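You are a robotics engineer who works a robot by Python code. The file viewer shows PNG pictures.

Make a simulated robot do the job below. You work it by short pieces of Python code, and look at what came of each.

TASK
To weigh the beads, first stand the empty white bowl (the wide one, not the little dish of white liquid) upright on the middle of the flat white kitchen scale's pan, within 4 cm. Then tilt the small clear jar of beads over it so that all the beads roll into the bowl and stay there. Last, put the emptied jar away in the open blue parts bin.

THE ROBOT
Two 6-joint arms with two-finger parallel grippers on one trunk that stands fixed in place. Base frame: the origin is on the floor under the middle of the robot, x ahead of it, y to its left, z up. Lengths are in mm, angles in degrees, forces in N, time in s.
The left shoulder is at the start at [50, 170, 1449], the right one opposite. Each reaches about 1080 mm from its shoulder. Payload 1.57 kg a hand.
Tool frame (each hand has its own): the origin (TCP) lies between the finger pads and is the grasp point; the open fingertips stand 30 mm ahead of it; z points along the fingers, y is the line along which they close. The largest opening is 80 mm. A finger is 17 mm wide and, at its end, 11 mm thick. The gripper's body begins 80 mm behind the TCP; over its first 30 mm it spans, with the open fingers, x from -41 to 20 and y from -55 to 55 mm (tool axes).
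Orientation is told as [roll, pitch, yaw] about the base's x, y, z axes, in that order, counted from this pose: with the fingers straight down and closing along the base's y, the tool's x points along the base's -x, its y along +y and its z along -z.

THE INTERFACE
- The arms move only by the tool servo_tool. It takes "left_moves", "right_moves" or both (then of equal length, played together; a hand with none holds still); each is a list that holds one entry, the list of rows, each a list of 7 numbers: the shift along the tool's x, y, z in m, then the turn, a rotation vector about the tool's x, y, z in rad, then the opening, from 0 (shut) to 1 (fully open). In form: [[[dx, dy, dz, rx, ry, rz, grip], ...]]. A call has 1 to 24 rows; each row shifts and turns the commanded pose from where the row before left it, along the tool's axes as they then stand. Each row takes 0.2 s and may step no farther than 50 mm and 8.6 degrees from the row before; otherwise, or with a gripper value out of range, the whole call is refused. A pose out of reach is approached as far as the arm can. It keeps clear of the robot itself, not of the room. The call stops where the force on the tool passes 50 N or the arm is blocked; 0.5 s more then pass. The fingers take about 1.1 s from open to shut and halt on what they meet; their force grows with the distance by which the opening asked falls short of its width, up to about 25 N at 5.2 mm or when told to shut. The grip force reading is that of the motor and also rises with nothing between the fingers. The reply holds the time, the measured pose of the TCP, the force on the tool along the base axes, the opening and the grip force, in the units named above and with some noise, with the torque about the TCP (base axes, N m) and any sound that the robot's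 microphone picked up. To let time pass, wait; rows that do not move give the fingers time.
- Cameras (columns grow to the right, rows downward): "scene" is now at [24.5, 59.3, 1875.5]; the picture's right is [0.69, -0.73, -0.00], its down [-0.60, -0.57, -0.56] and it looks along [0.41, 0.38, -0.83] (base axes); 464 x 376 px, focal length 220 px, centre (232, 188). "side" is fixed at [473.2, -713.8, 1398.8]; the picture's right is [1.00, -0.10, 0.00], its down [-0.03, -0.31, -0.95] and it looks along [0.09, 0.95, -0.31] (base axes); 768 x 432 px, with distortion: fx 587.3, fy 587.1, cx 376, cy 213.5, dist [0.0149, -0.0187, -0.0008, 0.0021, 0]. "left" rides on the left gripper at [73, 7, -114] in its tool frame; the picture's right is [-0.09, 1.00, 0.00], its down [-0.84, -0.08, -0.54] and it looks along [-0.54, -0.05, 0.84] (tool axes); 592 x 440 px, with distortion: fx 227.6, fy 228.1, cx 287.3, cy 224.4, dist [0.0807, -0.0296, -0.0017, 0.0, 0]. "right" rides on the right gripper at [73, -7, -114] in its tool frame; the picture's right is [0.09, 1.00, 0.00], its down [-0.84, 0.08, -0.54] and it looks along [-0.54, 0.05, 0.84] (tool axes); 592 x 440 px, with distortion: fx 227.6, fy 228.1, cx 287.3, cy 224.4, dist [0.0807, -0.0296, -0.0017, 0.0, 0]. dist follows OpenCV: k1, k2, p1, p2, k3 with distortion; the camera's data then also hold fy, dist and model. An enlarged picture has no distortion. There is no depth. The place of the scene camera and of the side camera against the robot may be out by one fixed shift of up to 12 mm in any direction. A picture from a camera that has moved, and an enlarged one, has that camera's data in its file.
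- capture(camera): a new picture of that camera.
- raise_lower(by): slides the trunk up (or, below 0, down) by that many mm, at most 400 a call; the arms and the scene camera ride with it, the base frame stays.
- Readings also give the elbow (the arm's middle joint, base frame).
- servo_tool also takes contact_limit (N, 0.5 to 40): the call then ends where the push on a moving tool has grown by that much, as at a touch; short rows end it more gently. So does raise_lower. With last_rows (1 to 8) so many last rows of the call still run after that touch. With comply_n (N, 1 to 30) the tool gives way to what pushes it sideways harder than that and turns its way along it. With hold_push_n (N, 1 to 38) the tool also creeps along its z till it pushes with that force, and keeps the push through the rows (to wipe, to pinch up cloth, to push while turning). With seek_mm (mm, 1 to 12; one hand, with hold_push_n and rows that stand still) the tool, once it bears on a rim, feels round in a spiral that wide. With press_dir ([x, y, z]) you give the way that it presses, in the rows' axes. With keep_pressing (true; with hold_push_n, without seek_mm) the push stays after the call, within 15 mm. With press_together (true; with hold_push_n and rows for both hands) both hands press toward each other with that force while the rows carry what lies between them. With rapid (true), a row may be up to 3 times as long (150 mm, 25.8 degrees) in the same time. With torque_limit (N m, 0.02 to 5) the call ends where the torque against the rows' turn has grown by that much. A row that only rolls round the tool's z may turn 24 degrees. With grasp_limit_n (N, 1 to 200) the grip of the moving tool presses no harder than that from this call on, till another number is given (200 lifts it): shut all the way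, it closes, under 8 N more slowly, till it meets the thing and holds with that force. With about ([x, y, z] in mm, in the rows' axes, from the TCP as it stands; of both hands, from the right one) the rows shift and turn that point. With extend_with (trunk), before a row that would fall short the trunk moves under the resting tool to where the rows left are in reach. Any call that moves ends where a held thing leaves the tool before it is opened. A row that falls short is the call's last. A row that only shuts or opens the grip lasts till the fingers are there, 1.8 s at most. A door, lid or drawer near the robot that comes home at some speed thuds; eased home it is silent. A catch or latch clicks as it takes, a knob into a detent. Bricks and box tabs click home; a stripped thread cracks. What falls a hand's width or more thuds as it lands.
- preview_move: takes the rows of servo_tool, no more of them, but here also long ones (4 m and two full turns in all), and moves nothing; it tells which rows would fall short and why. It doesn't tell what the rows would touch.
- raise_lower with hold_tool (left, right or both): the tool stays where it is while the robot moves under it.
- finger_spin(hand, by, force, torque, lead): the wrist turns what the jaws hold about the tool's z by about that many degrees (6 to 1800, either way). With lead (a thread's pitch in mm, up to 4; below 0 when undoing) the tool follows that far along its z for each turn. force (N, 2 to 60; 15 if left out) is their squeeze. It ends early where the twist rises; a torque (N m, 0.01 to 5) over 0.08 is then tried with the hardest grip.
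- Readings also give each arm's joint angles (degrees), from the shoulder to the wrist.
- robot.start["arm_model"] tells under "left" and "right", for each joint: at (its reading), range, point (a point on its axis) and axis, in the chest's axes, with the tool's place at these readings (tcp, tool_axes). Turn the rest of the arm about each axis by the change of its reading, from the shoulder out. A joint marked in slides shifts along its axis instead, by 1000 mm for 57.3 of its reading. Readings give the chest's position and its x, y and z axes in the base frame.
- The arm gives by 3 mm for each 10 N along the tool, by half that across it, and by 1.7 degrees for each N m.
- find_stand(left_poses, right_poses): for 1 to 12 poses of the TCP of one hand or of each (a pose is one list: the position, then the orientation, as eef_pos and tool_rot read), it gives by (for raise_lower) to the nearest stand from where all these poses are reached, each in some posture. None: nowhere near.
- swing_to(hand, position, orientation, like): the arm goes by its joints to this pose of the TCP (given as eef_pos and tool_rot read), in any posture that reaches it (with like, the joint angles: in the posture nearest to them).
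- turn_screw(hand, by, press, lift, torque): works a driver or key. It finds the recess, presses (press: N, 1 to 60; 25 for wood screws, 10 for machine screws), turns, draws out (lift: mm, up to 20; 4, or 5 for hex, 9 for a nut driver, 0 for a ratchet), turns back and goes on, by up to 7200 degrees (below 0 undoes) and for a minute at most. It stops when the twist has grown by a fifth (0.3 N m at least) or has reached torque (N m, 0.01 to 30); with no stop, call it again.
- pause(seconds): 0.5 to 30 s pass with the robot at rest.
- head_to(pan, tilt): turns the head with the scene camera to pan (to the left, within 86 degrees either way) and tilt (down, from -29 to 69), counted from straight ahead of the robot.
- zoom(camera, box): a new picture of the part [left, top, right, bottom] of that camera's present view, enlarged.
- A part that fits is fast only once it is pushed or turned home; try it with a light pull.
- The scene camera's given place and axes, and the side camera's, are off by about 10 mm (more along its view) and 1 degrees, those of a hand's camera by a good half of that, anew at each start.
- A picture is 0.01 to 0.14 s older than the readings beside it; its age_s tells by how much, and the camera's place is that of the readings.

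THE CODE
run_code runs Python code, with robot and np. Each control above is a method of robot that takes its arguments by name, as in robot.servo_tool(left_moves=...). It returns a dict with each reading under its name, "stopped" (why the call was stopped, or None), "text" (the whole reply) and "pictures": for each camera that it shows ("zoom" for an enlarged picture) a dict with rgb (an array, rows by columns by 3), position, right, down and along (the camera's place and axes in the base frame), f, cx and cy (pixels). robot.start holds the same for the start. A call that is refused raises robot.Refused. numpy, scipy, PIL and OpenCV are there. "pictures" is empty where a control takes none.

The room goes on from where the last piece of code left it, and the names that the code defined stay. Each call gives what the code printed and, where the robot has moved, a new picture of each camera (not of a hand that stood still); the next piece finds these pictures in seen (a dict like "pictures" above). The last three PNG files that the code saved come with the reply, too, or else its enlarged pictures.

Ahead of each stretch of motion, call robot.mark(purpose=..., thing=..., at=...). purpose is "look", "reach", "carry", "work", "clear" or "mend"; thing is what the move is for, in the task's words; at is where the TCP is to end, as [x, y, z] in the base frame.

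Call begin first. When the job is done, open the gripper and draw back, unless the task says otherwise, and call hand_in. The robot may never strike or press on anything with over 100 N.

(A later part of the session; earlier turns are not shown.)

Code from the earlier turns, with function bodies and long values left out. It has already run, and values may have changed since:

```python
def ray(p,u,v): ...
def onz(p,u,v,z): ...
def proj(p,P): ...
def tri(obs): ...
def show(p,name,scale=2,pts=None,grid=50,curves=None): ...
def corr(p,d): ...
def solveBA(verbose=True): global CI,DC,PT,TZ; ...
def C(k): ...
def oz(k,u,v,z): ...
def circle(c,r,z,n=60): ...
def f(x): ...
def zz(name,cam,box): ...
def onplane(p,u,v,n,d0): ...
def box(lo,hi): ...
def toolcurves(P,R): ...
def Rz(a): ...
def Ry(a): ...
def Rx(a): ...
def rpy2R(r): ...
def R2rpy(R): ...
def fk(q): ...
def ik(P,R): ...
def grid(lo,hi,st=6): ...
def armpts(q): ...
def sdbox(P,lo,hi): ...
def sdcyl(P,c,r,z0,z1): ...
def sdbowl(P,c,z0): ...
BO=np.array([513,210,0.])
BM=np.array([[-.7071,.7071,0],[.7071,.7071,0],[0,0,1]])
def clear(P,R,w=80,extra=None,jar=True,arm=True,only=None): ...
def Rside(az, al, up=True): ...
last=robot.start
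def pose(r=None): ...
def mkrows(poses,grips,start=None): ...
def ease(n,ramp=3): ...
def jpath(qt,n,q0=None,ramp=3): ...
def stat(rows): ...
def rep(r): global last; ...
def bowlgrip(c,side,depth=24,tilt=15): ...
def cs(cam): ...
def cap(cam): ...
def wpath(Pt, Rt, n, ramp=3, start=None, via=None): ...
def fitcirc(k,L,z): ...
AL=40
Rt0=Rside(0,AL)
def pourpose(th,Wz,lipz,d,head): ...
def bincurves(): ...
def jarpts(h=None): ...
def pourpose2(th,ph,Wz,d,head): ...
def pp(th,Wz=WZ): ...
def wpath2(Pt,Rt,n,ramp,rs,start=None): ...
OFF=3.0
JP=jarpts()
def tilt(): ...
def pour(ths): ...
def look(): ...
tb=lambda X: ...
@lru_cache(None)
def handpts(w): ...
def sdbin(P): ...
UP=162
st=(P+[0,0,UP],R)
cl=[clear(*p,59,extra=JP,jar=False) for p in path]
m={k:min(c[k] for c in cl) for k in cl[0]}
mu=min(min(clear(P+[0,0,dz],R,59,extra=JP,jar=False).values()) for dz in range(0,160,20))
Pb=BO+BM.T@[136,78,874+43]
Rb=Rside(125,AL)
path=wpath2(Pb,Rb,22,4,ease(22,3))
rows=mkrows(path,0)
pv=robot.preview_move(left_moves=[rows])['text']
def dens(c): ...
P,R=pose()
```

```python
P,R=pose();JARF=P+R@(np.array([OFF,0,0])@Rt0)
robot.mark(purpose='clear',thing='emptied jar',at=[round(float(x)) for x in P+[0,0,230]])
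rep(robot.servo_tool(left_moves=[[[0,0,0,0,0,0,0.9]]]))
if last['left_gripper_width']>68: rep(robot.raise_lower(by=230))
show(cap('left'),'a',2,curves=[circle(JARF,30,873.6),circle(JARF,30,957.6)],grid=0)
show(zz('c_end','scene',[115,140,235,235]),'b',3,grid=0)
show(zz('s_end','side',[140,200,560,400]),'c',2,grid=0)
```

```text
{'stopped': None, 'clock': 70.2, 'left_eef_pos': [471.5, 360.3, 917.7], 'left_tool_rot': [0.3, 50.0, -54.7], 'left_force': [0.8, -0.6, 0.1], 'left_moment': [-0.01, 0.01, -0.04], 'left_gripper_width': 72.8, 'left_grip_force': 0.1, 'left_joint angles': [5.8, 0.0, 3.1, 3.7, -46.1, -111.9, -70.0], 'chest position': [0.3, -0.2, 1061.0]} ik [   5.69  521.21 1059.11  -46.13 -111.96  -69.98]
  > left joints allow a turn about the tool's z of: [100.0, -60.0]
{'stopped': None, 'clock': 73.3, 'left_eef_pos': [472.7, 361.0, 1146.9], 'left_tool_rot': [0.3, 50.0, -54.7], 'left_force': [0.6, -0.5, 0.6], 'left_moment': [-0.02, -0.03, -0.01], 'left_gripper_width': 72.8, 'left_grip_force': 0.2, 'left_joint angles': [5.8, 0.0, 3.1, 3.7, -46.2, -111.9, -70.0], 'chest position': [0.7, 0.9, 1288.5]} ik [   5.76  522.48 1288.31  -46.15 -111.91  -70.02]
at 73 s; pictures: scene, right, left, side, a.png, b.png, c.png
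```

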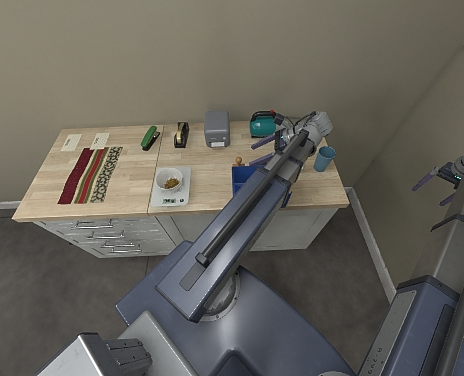

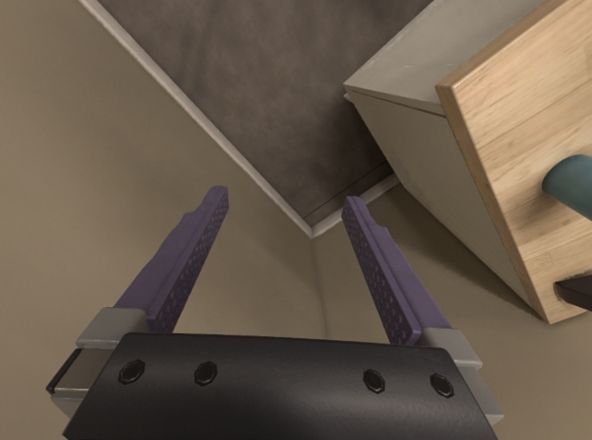

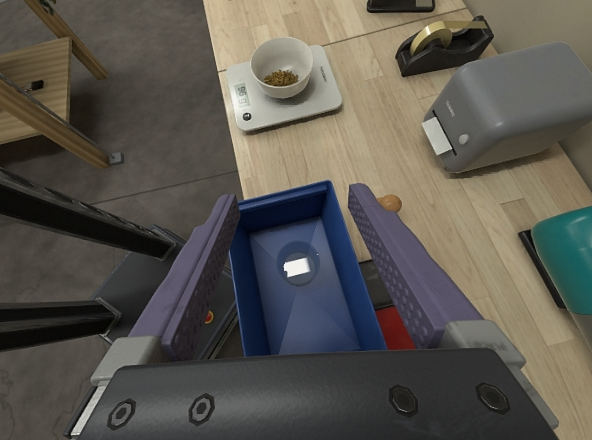

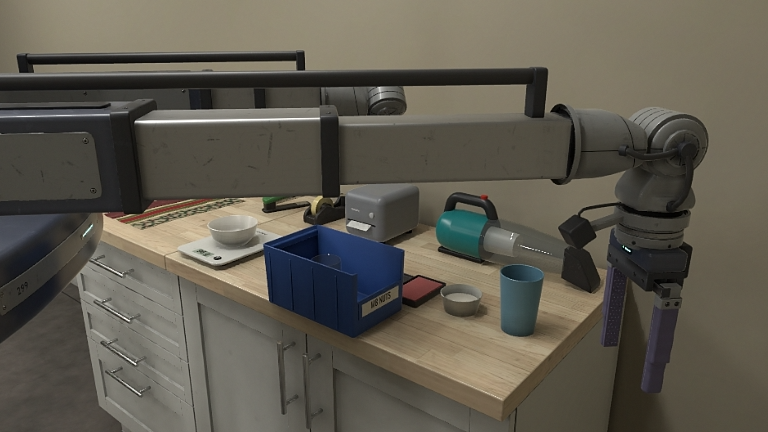

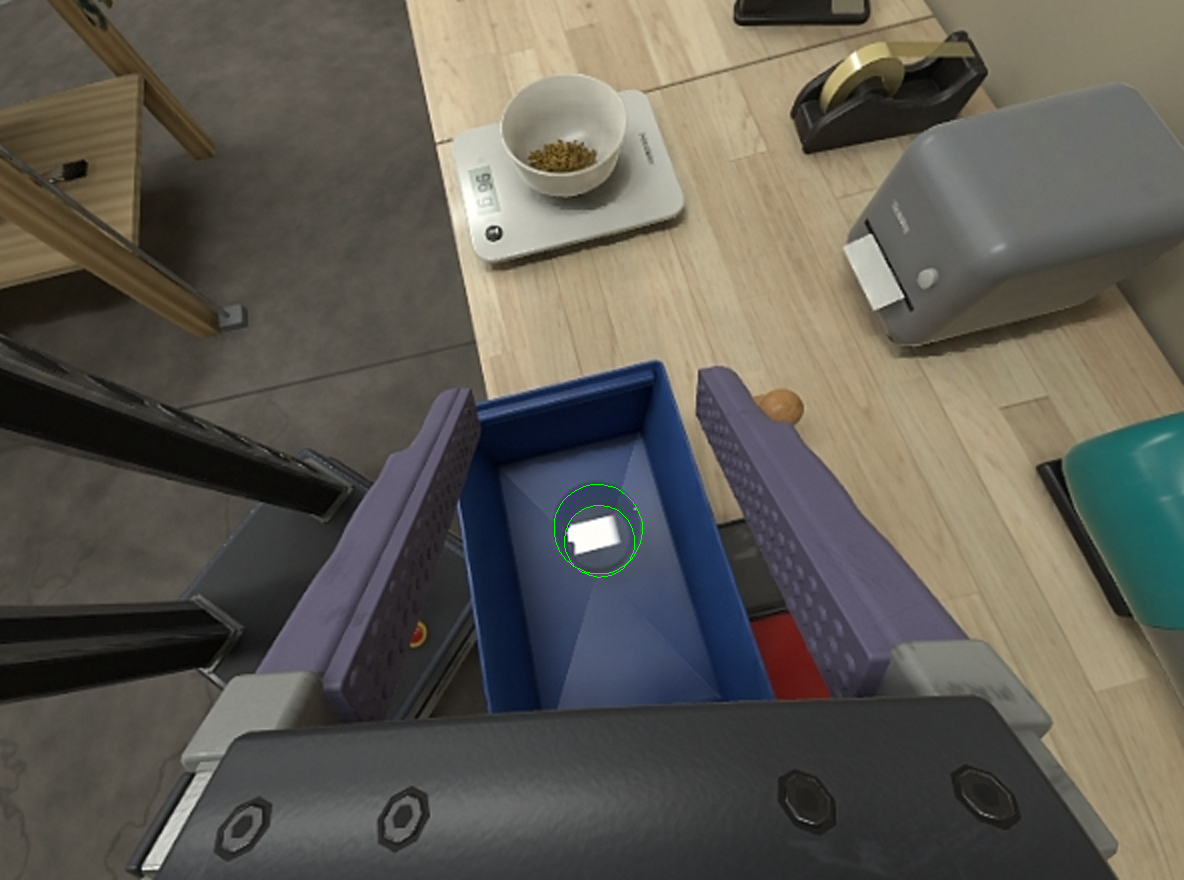

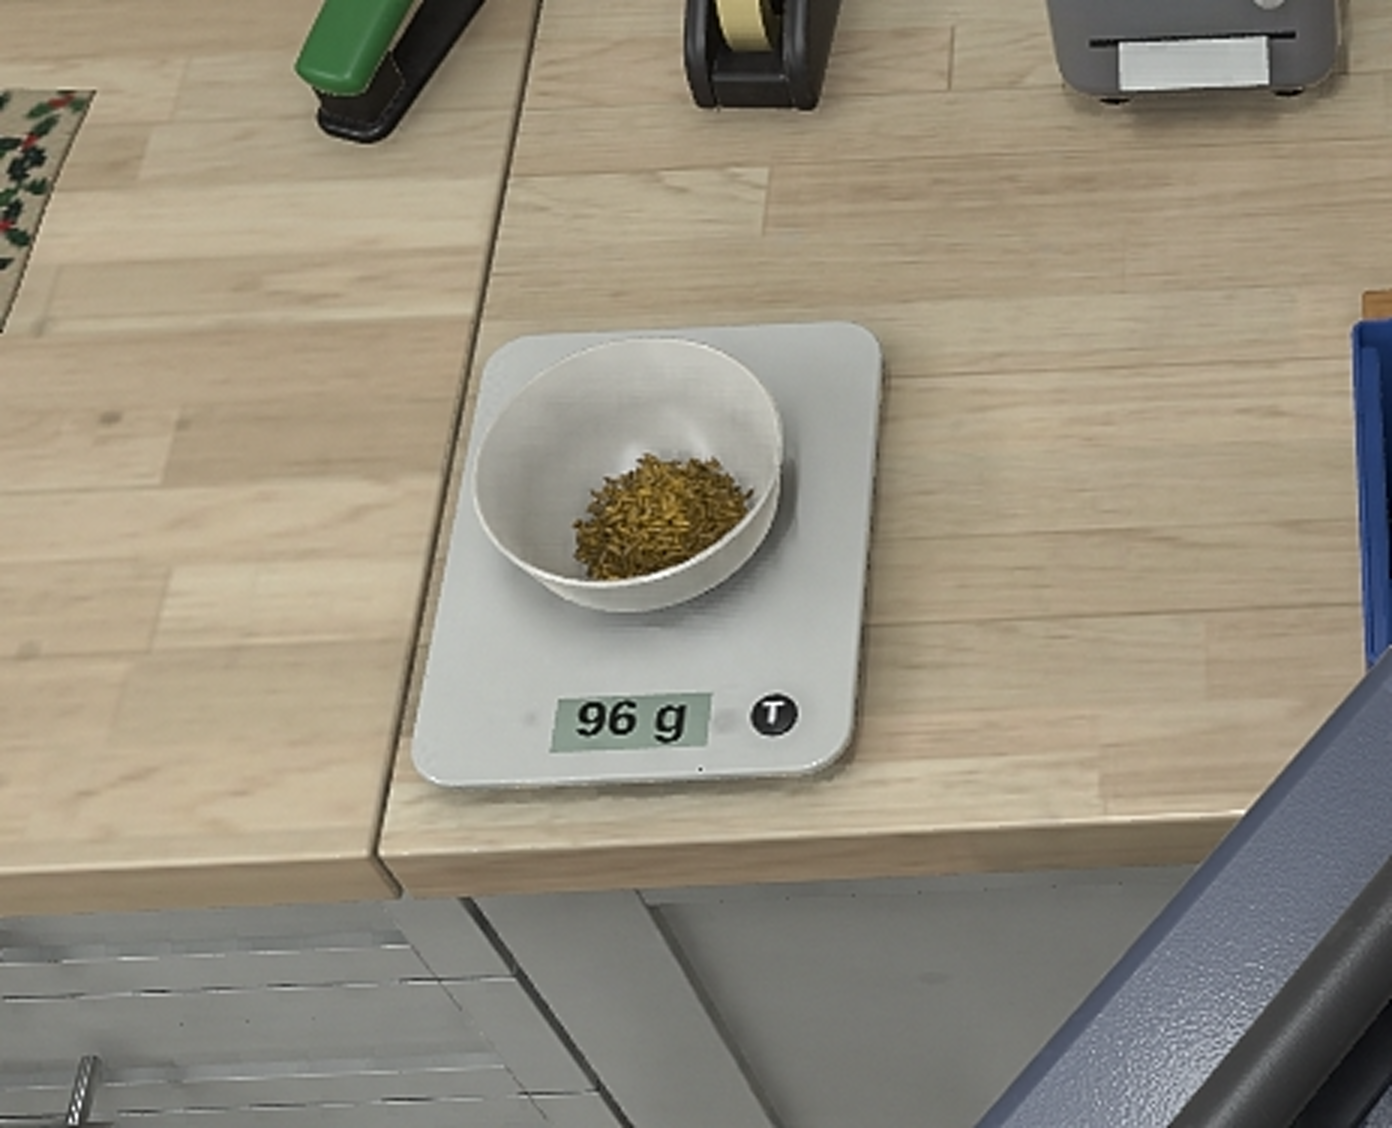

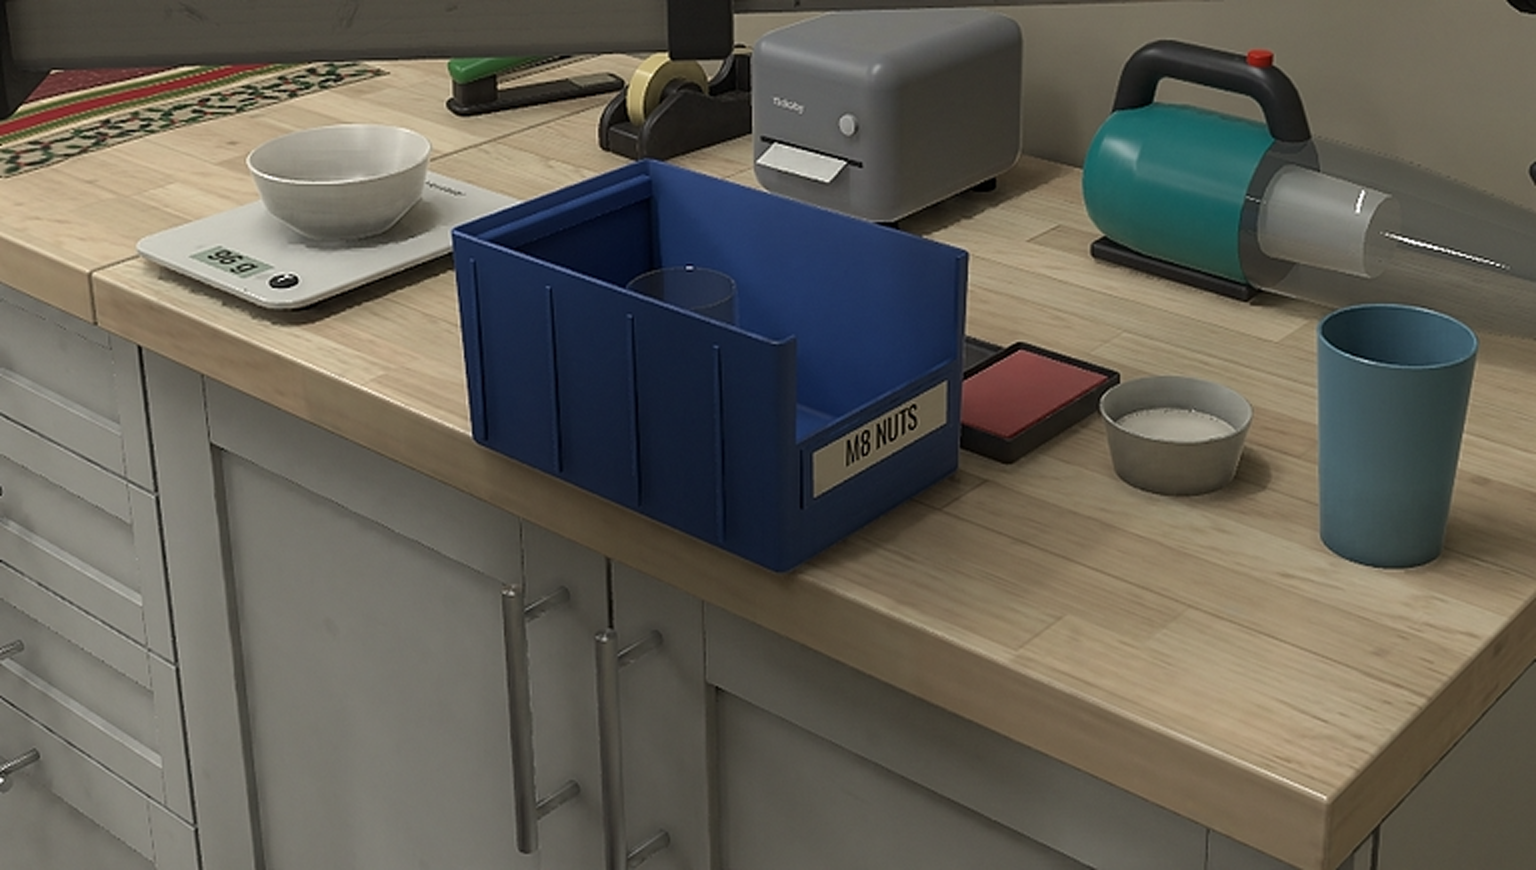

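```python
c,e=fitcirc('c_end',[(473,485),(520,390),(600,345),(660,336),(745,365),(783,440),(735,535),(600,587),(510,555)],938.7)
m=np.mean([oz('c_end',*q,889) for q in[(488,338),(886,320),(850,772),(407,787)]],0)
print(c,e,m,'offset mm',np.linalg.norm(c[:2]-m[:2]).round(1))
```

```text
[248.06 670.04  59.52] 0.53 [243.96 666.24 889.  ] offset mm 5.6
at 73 s; pictures: none, as the robot has not moved
```

Request:
hand_in()

```text
Handed in.
```

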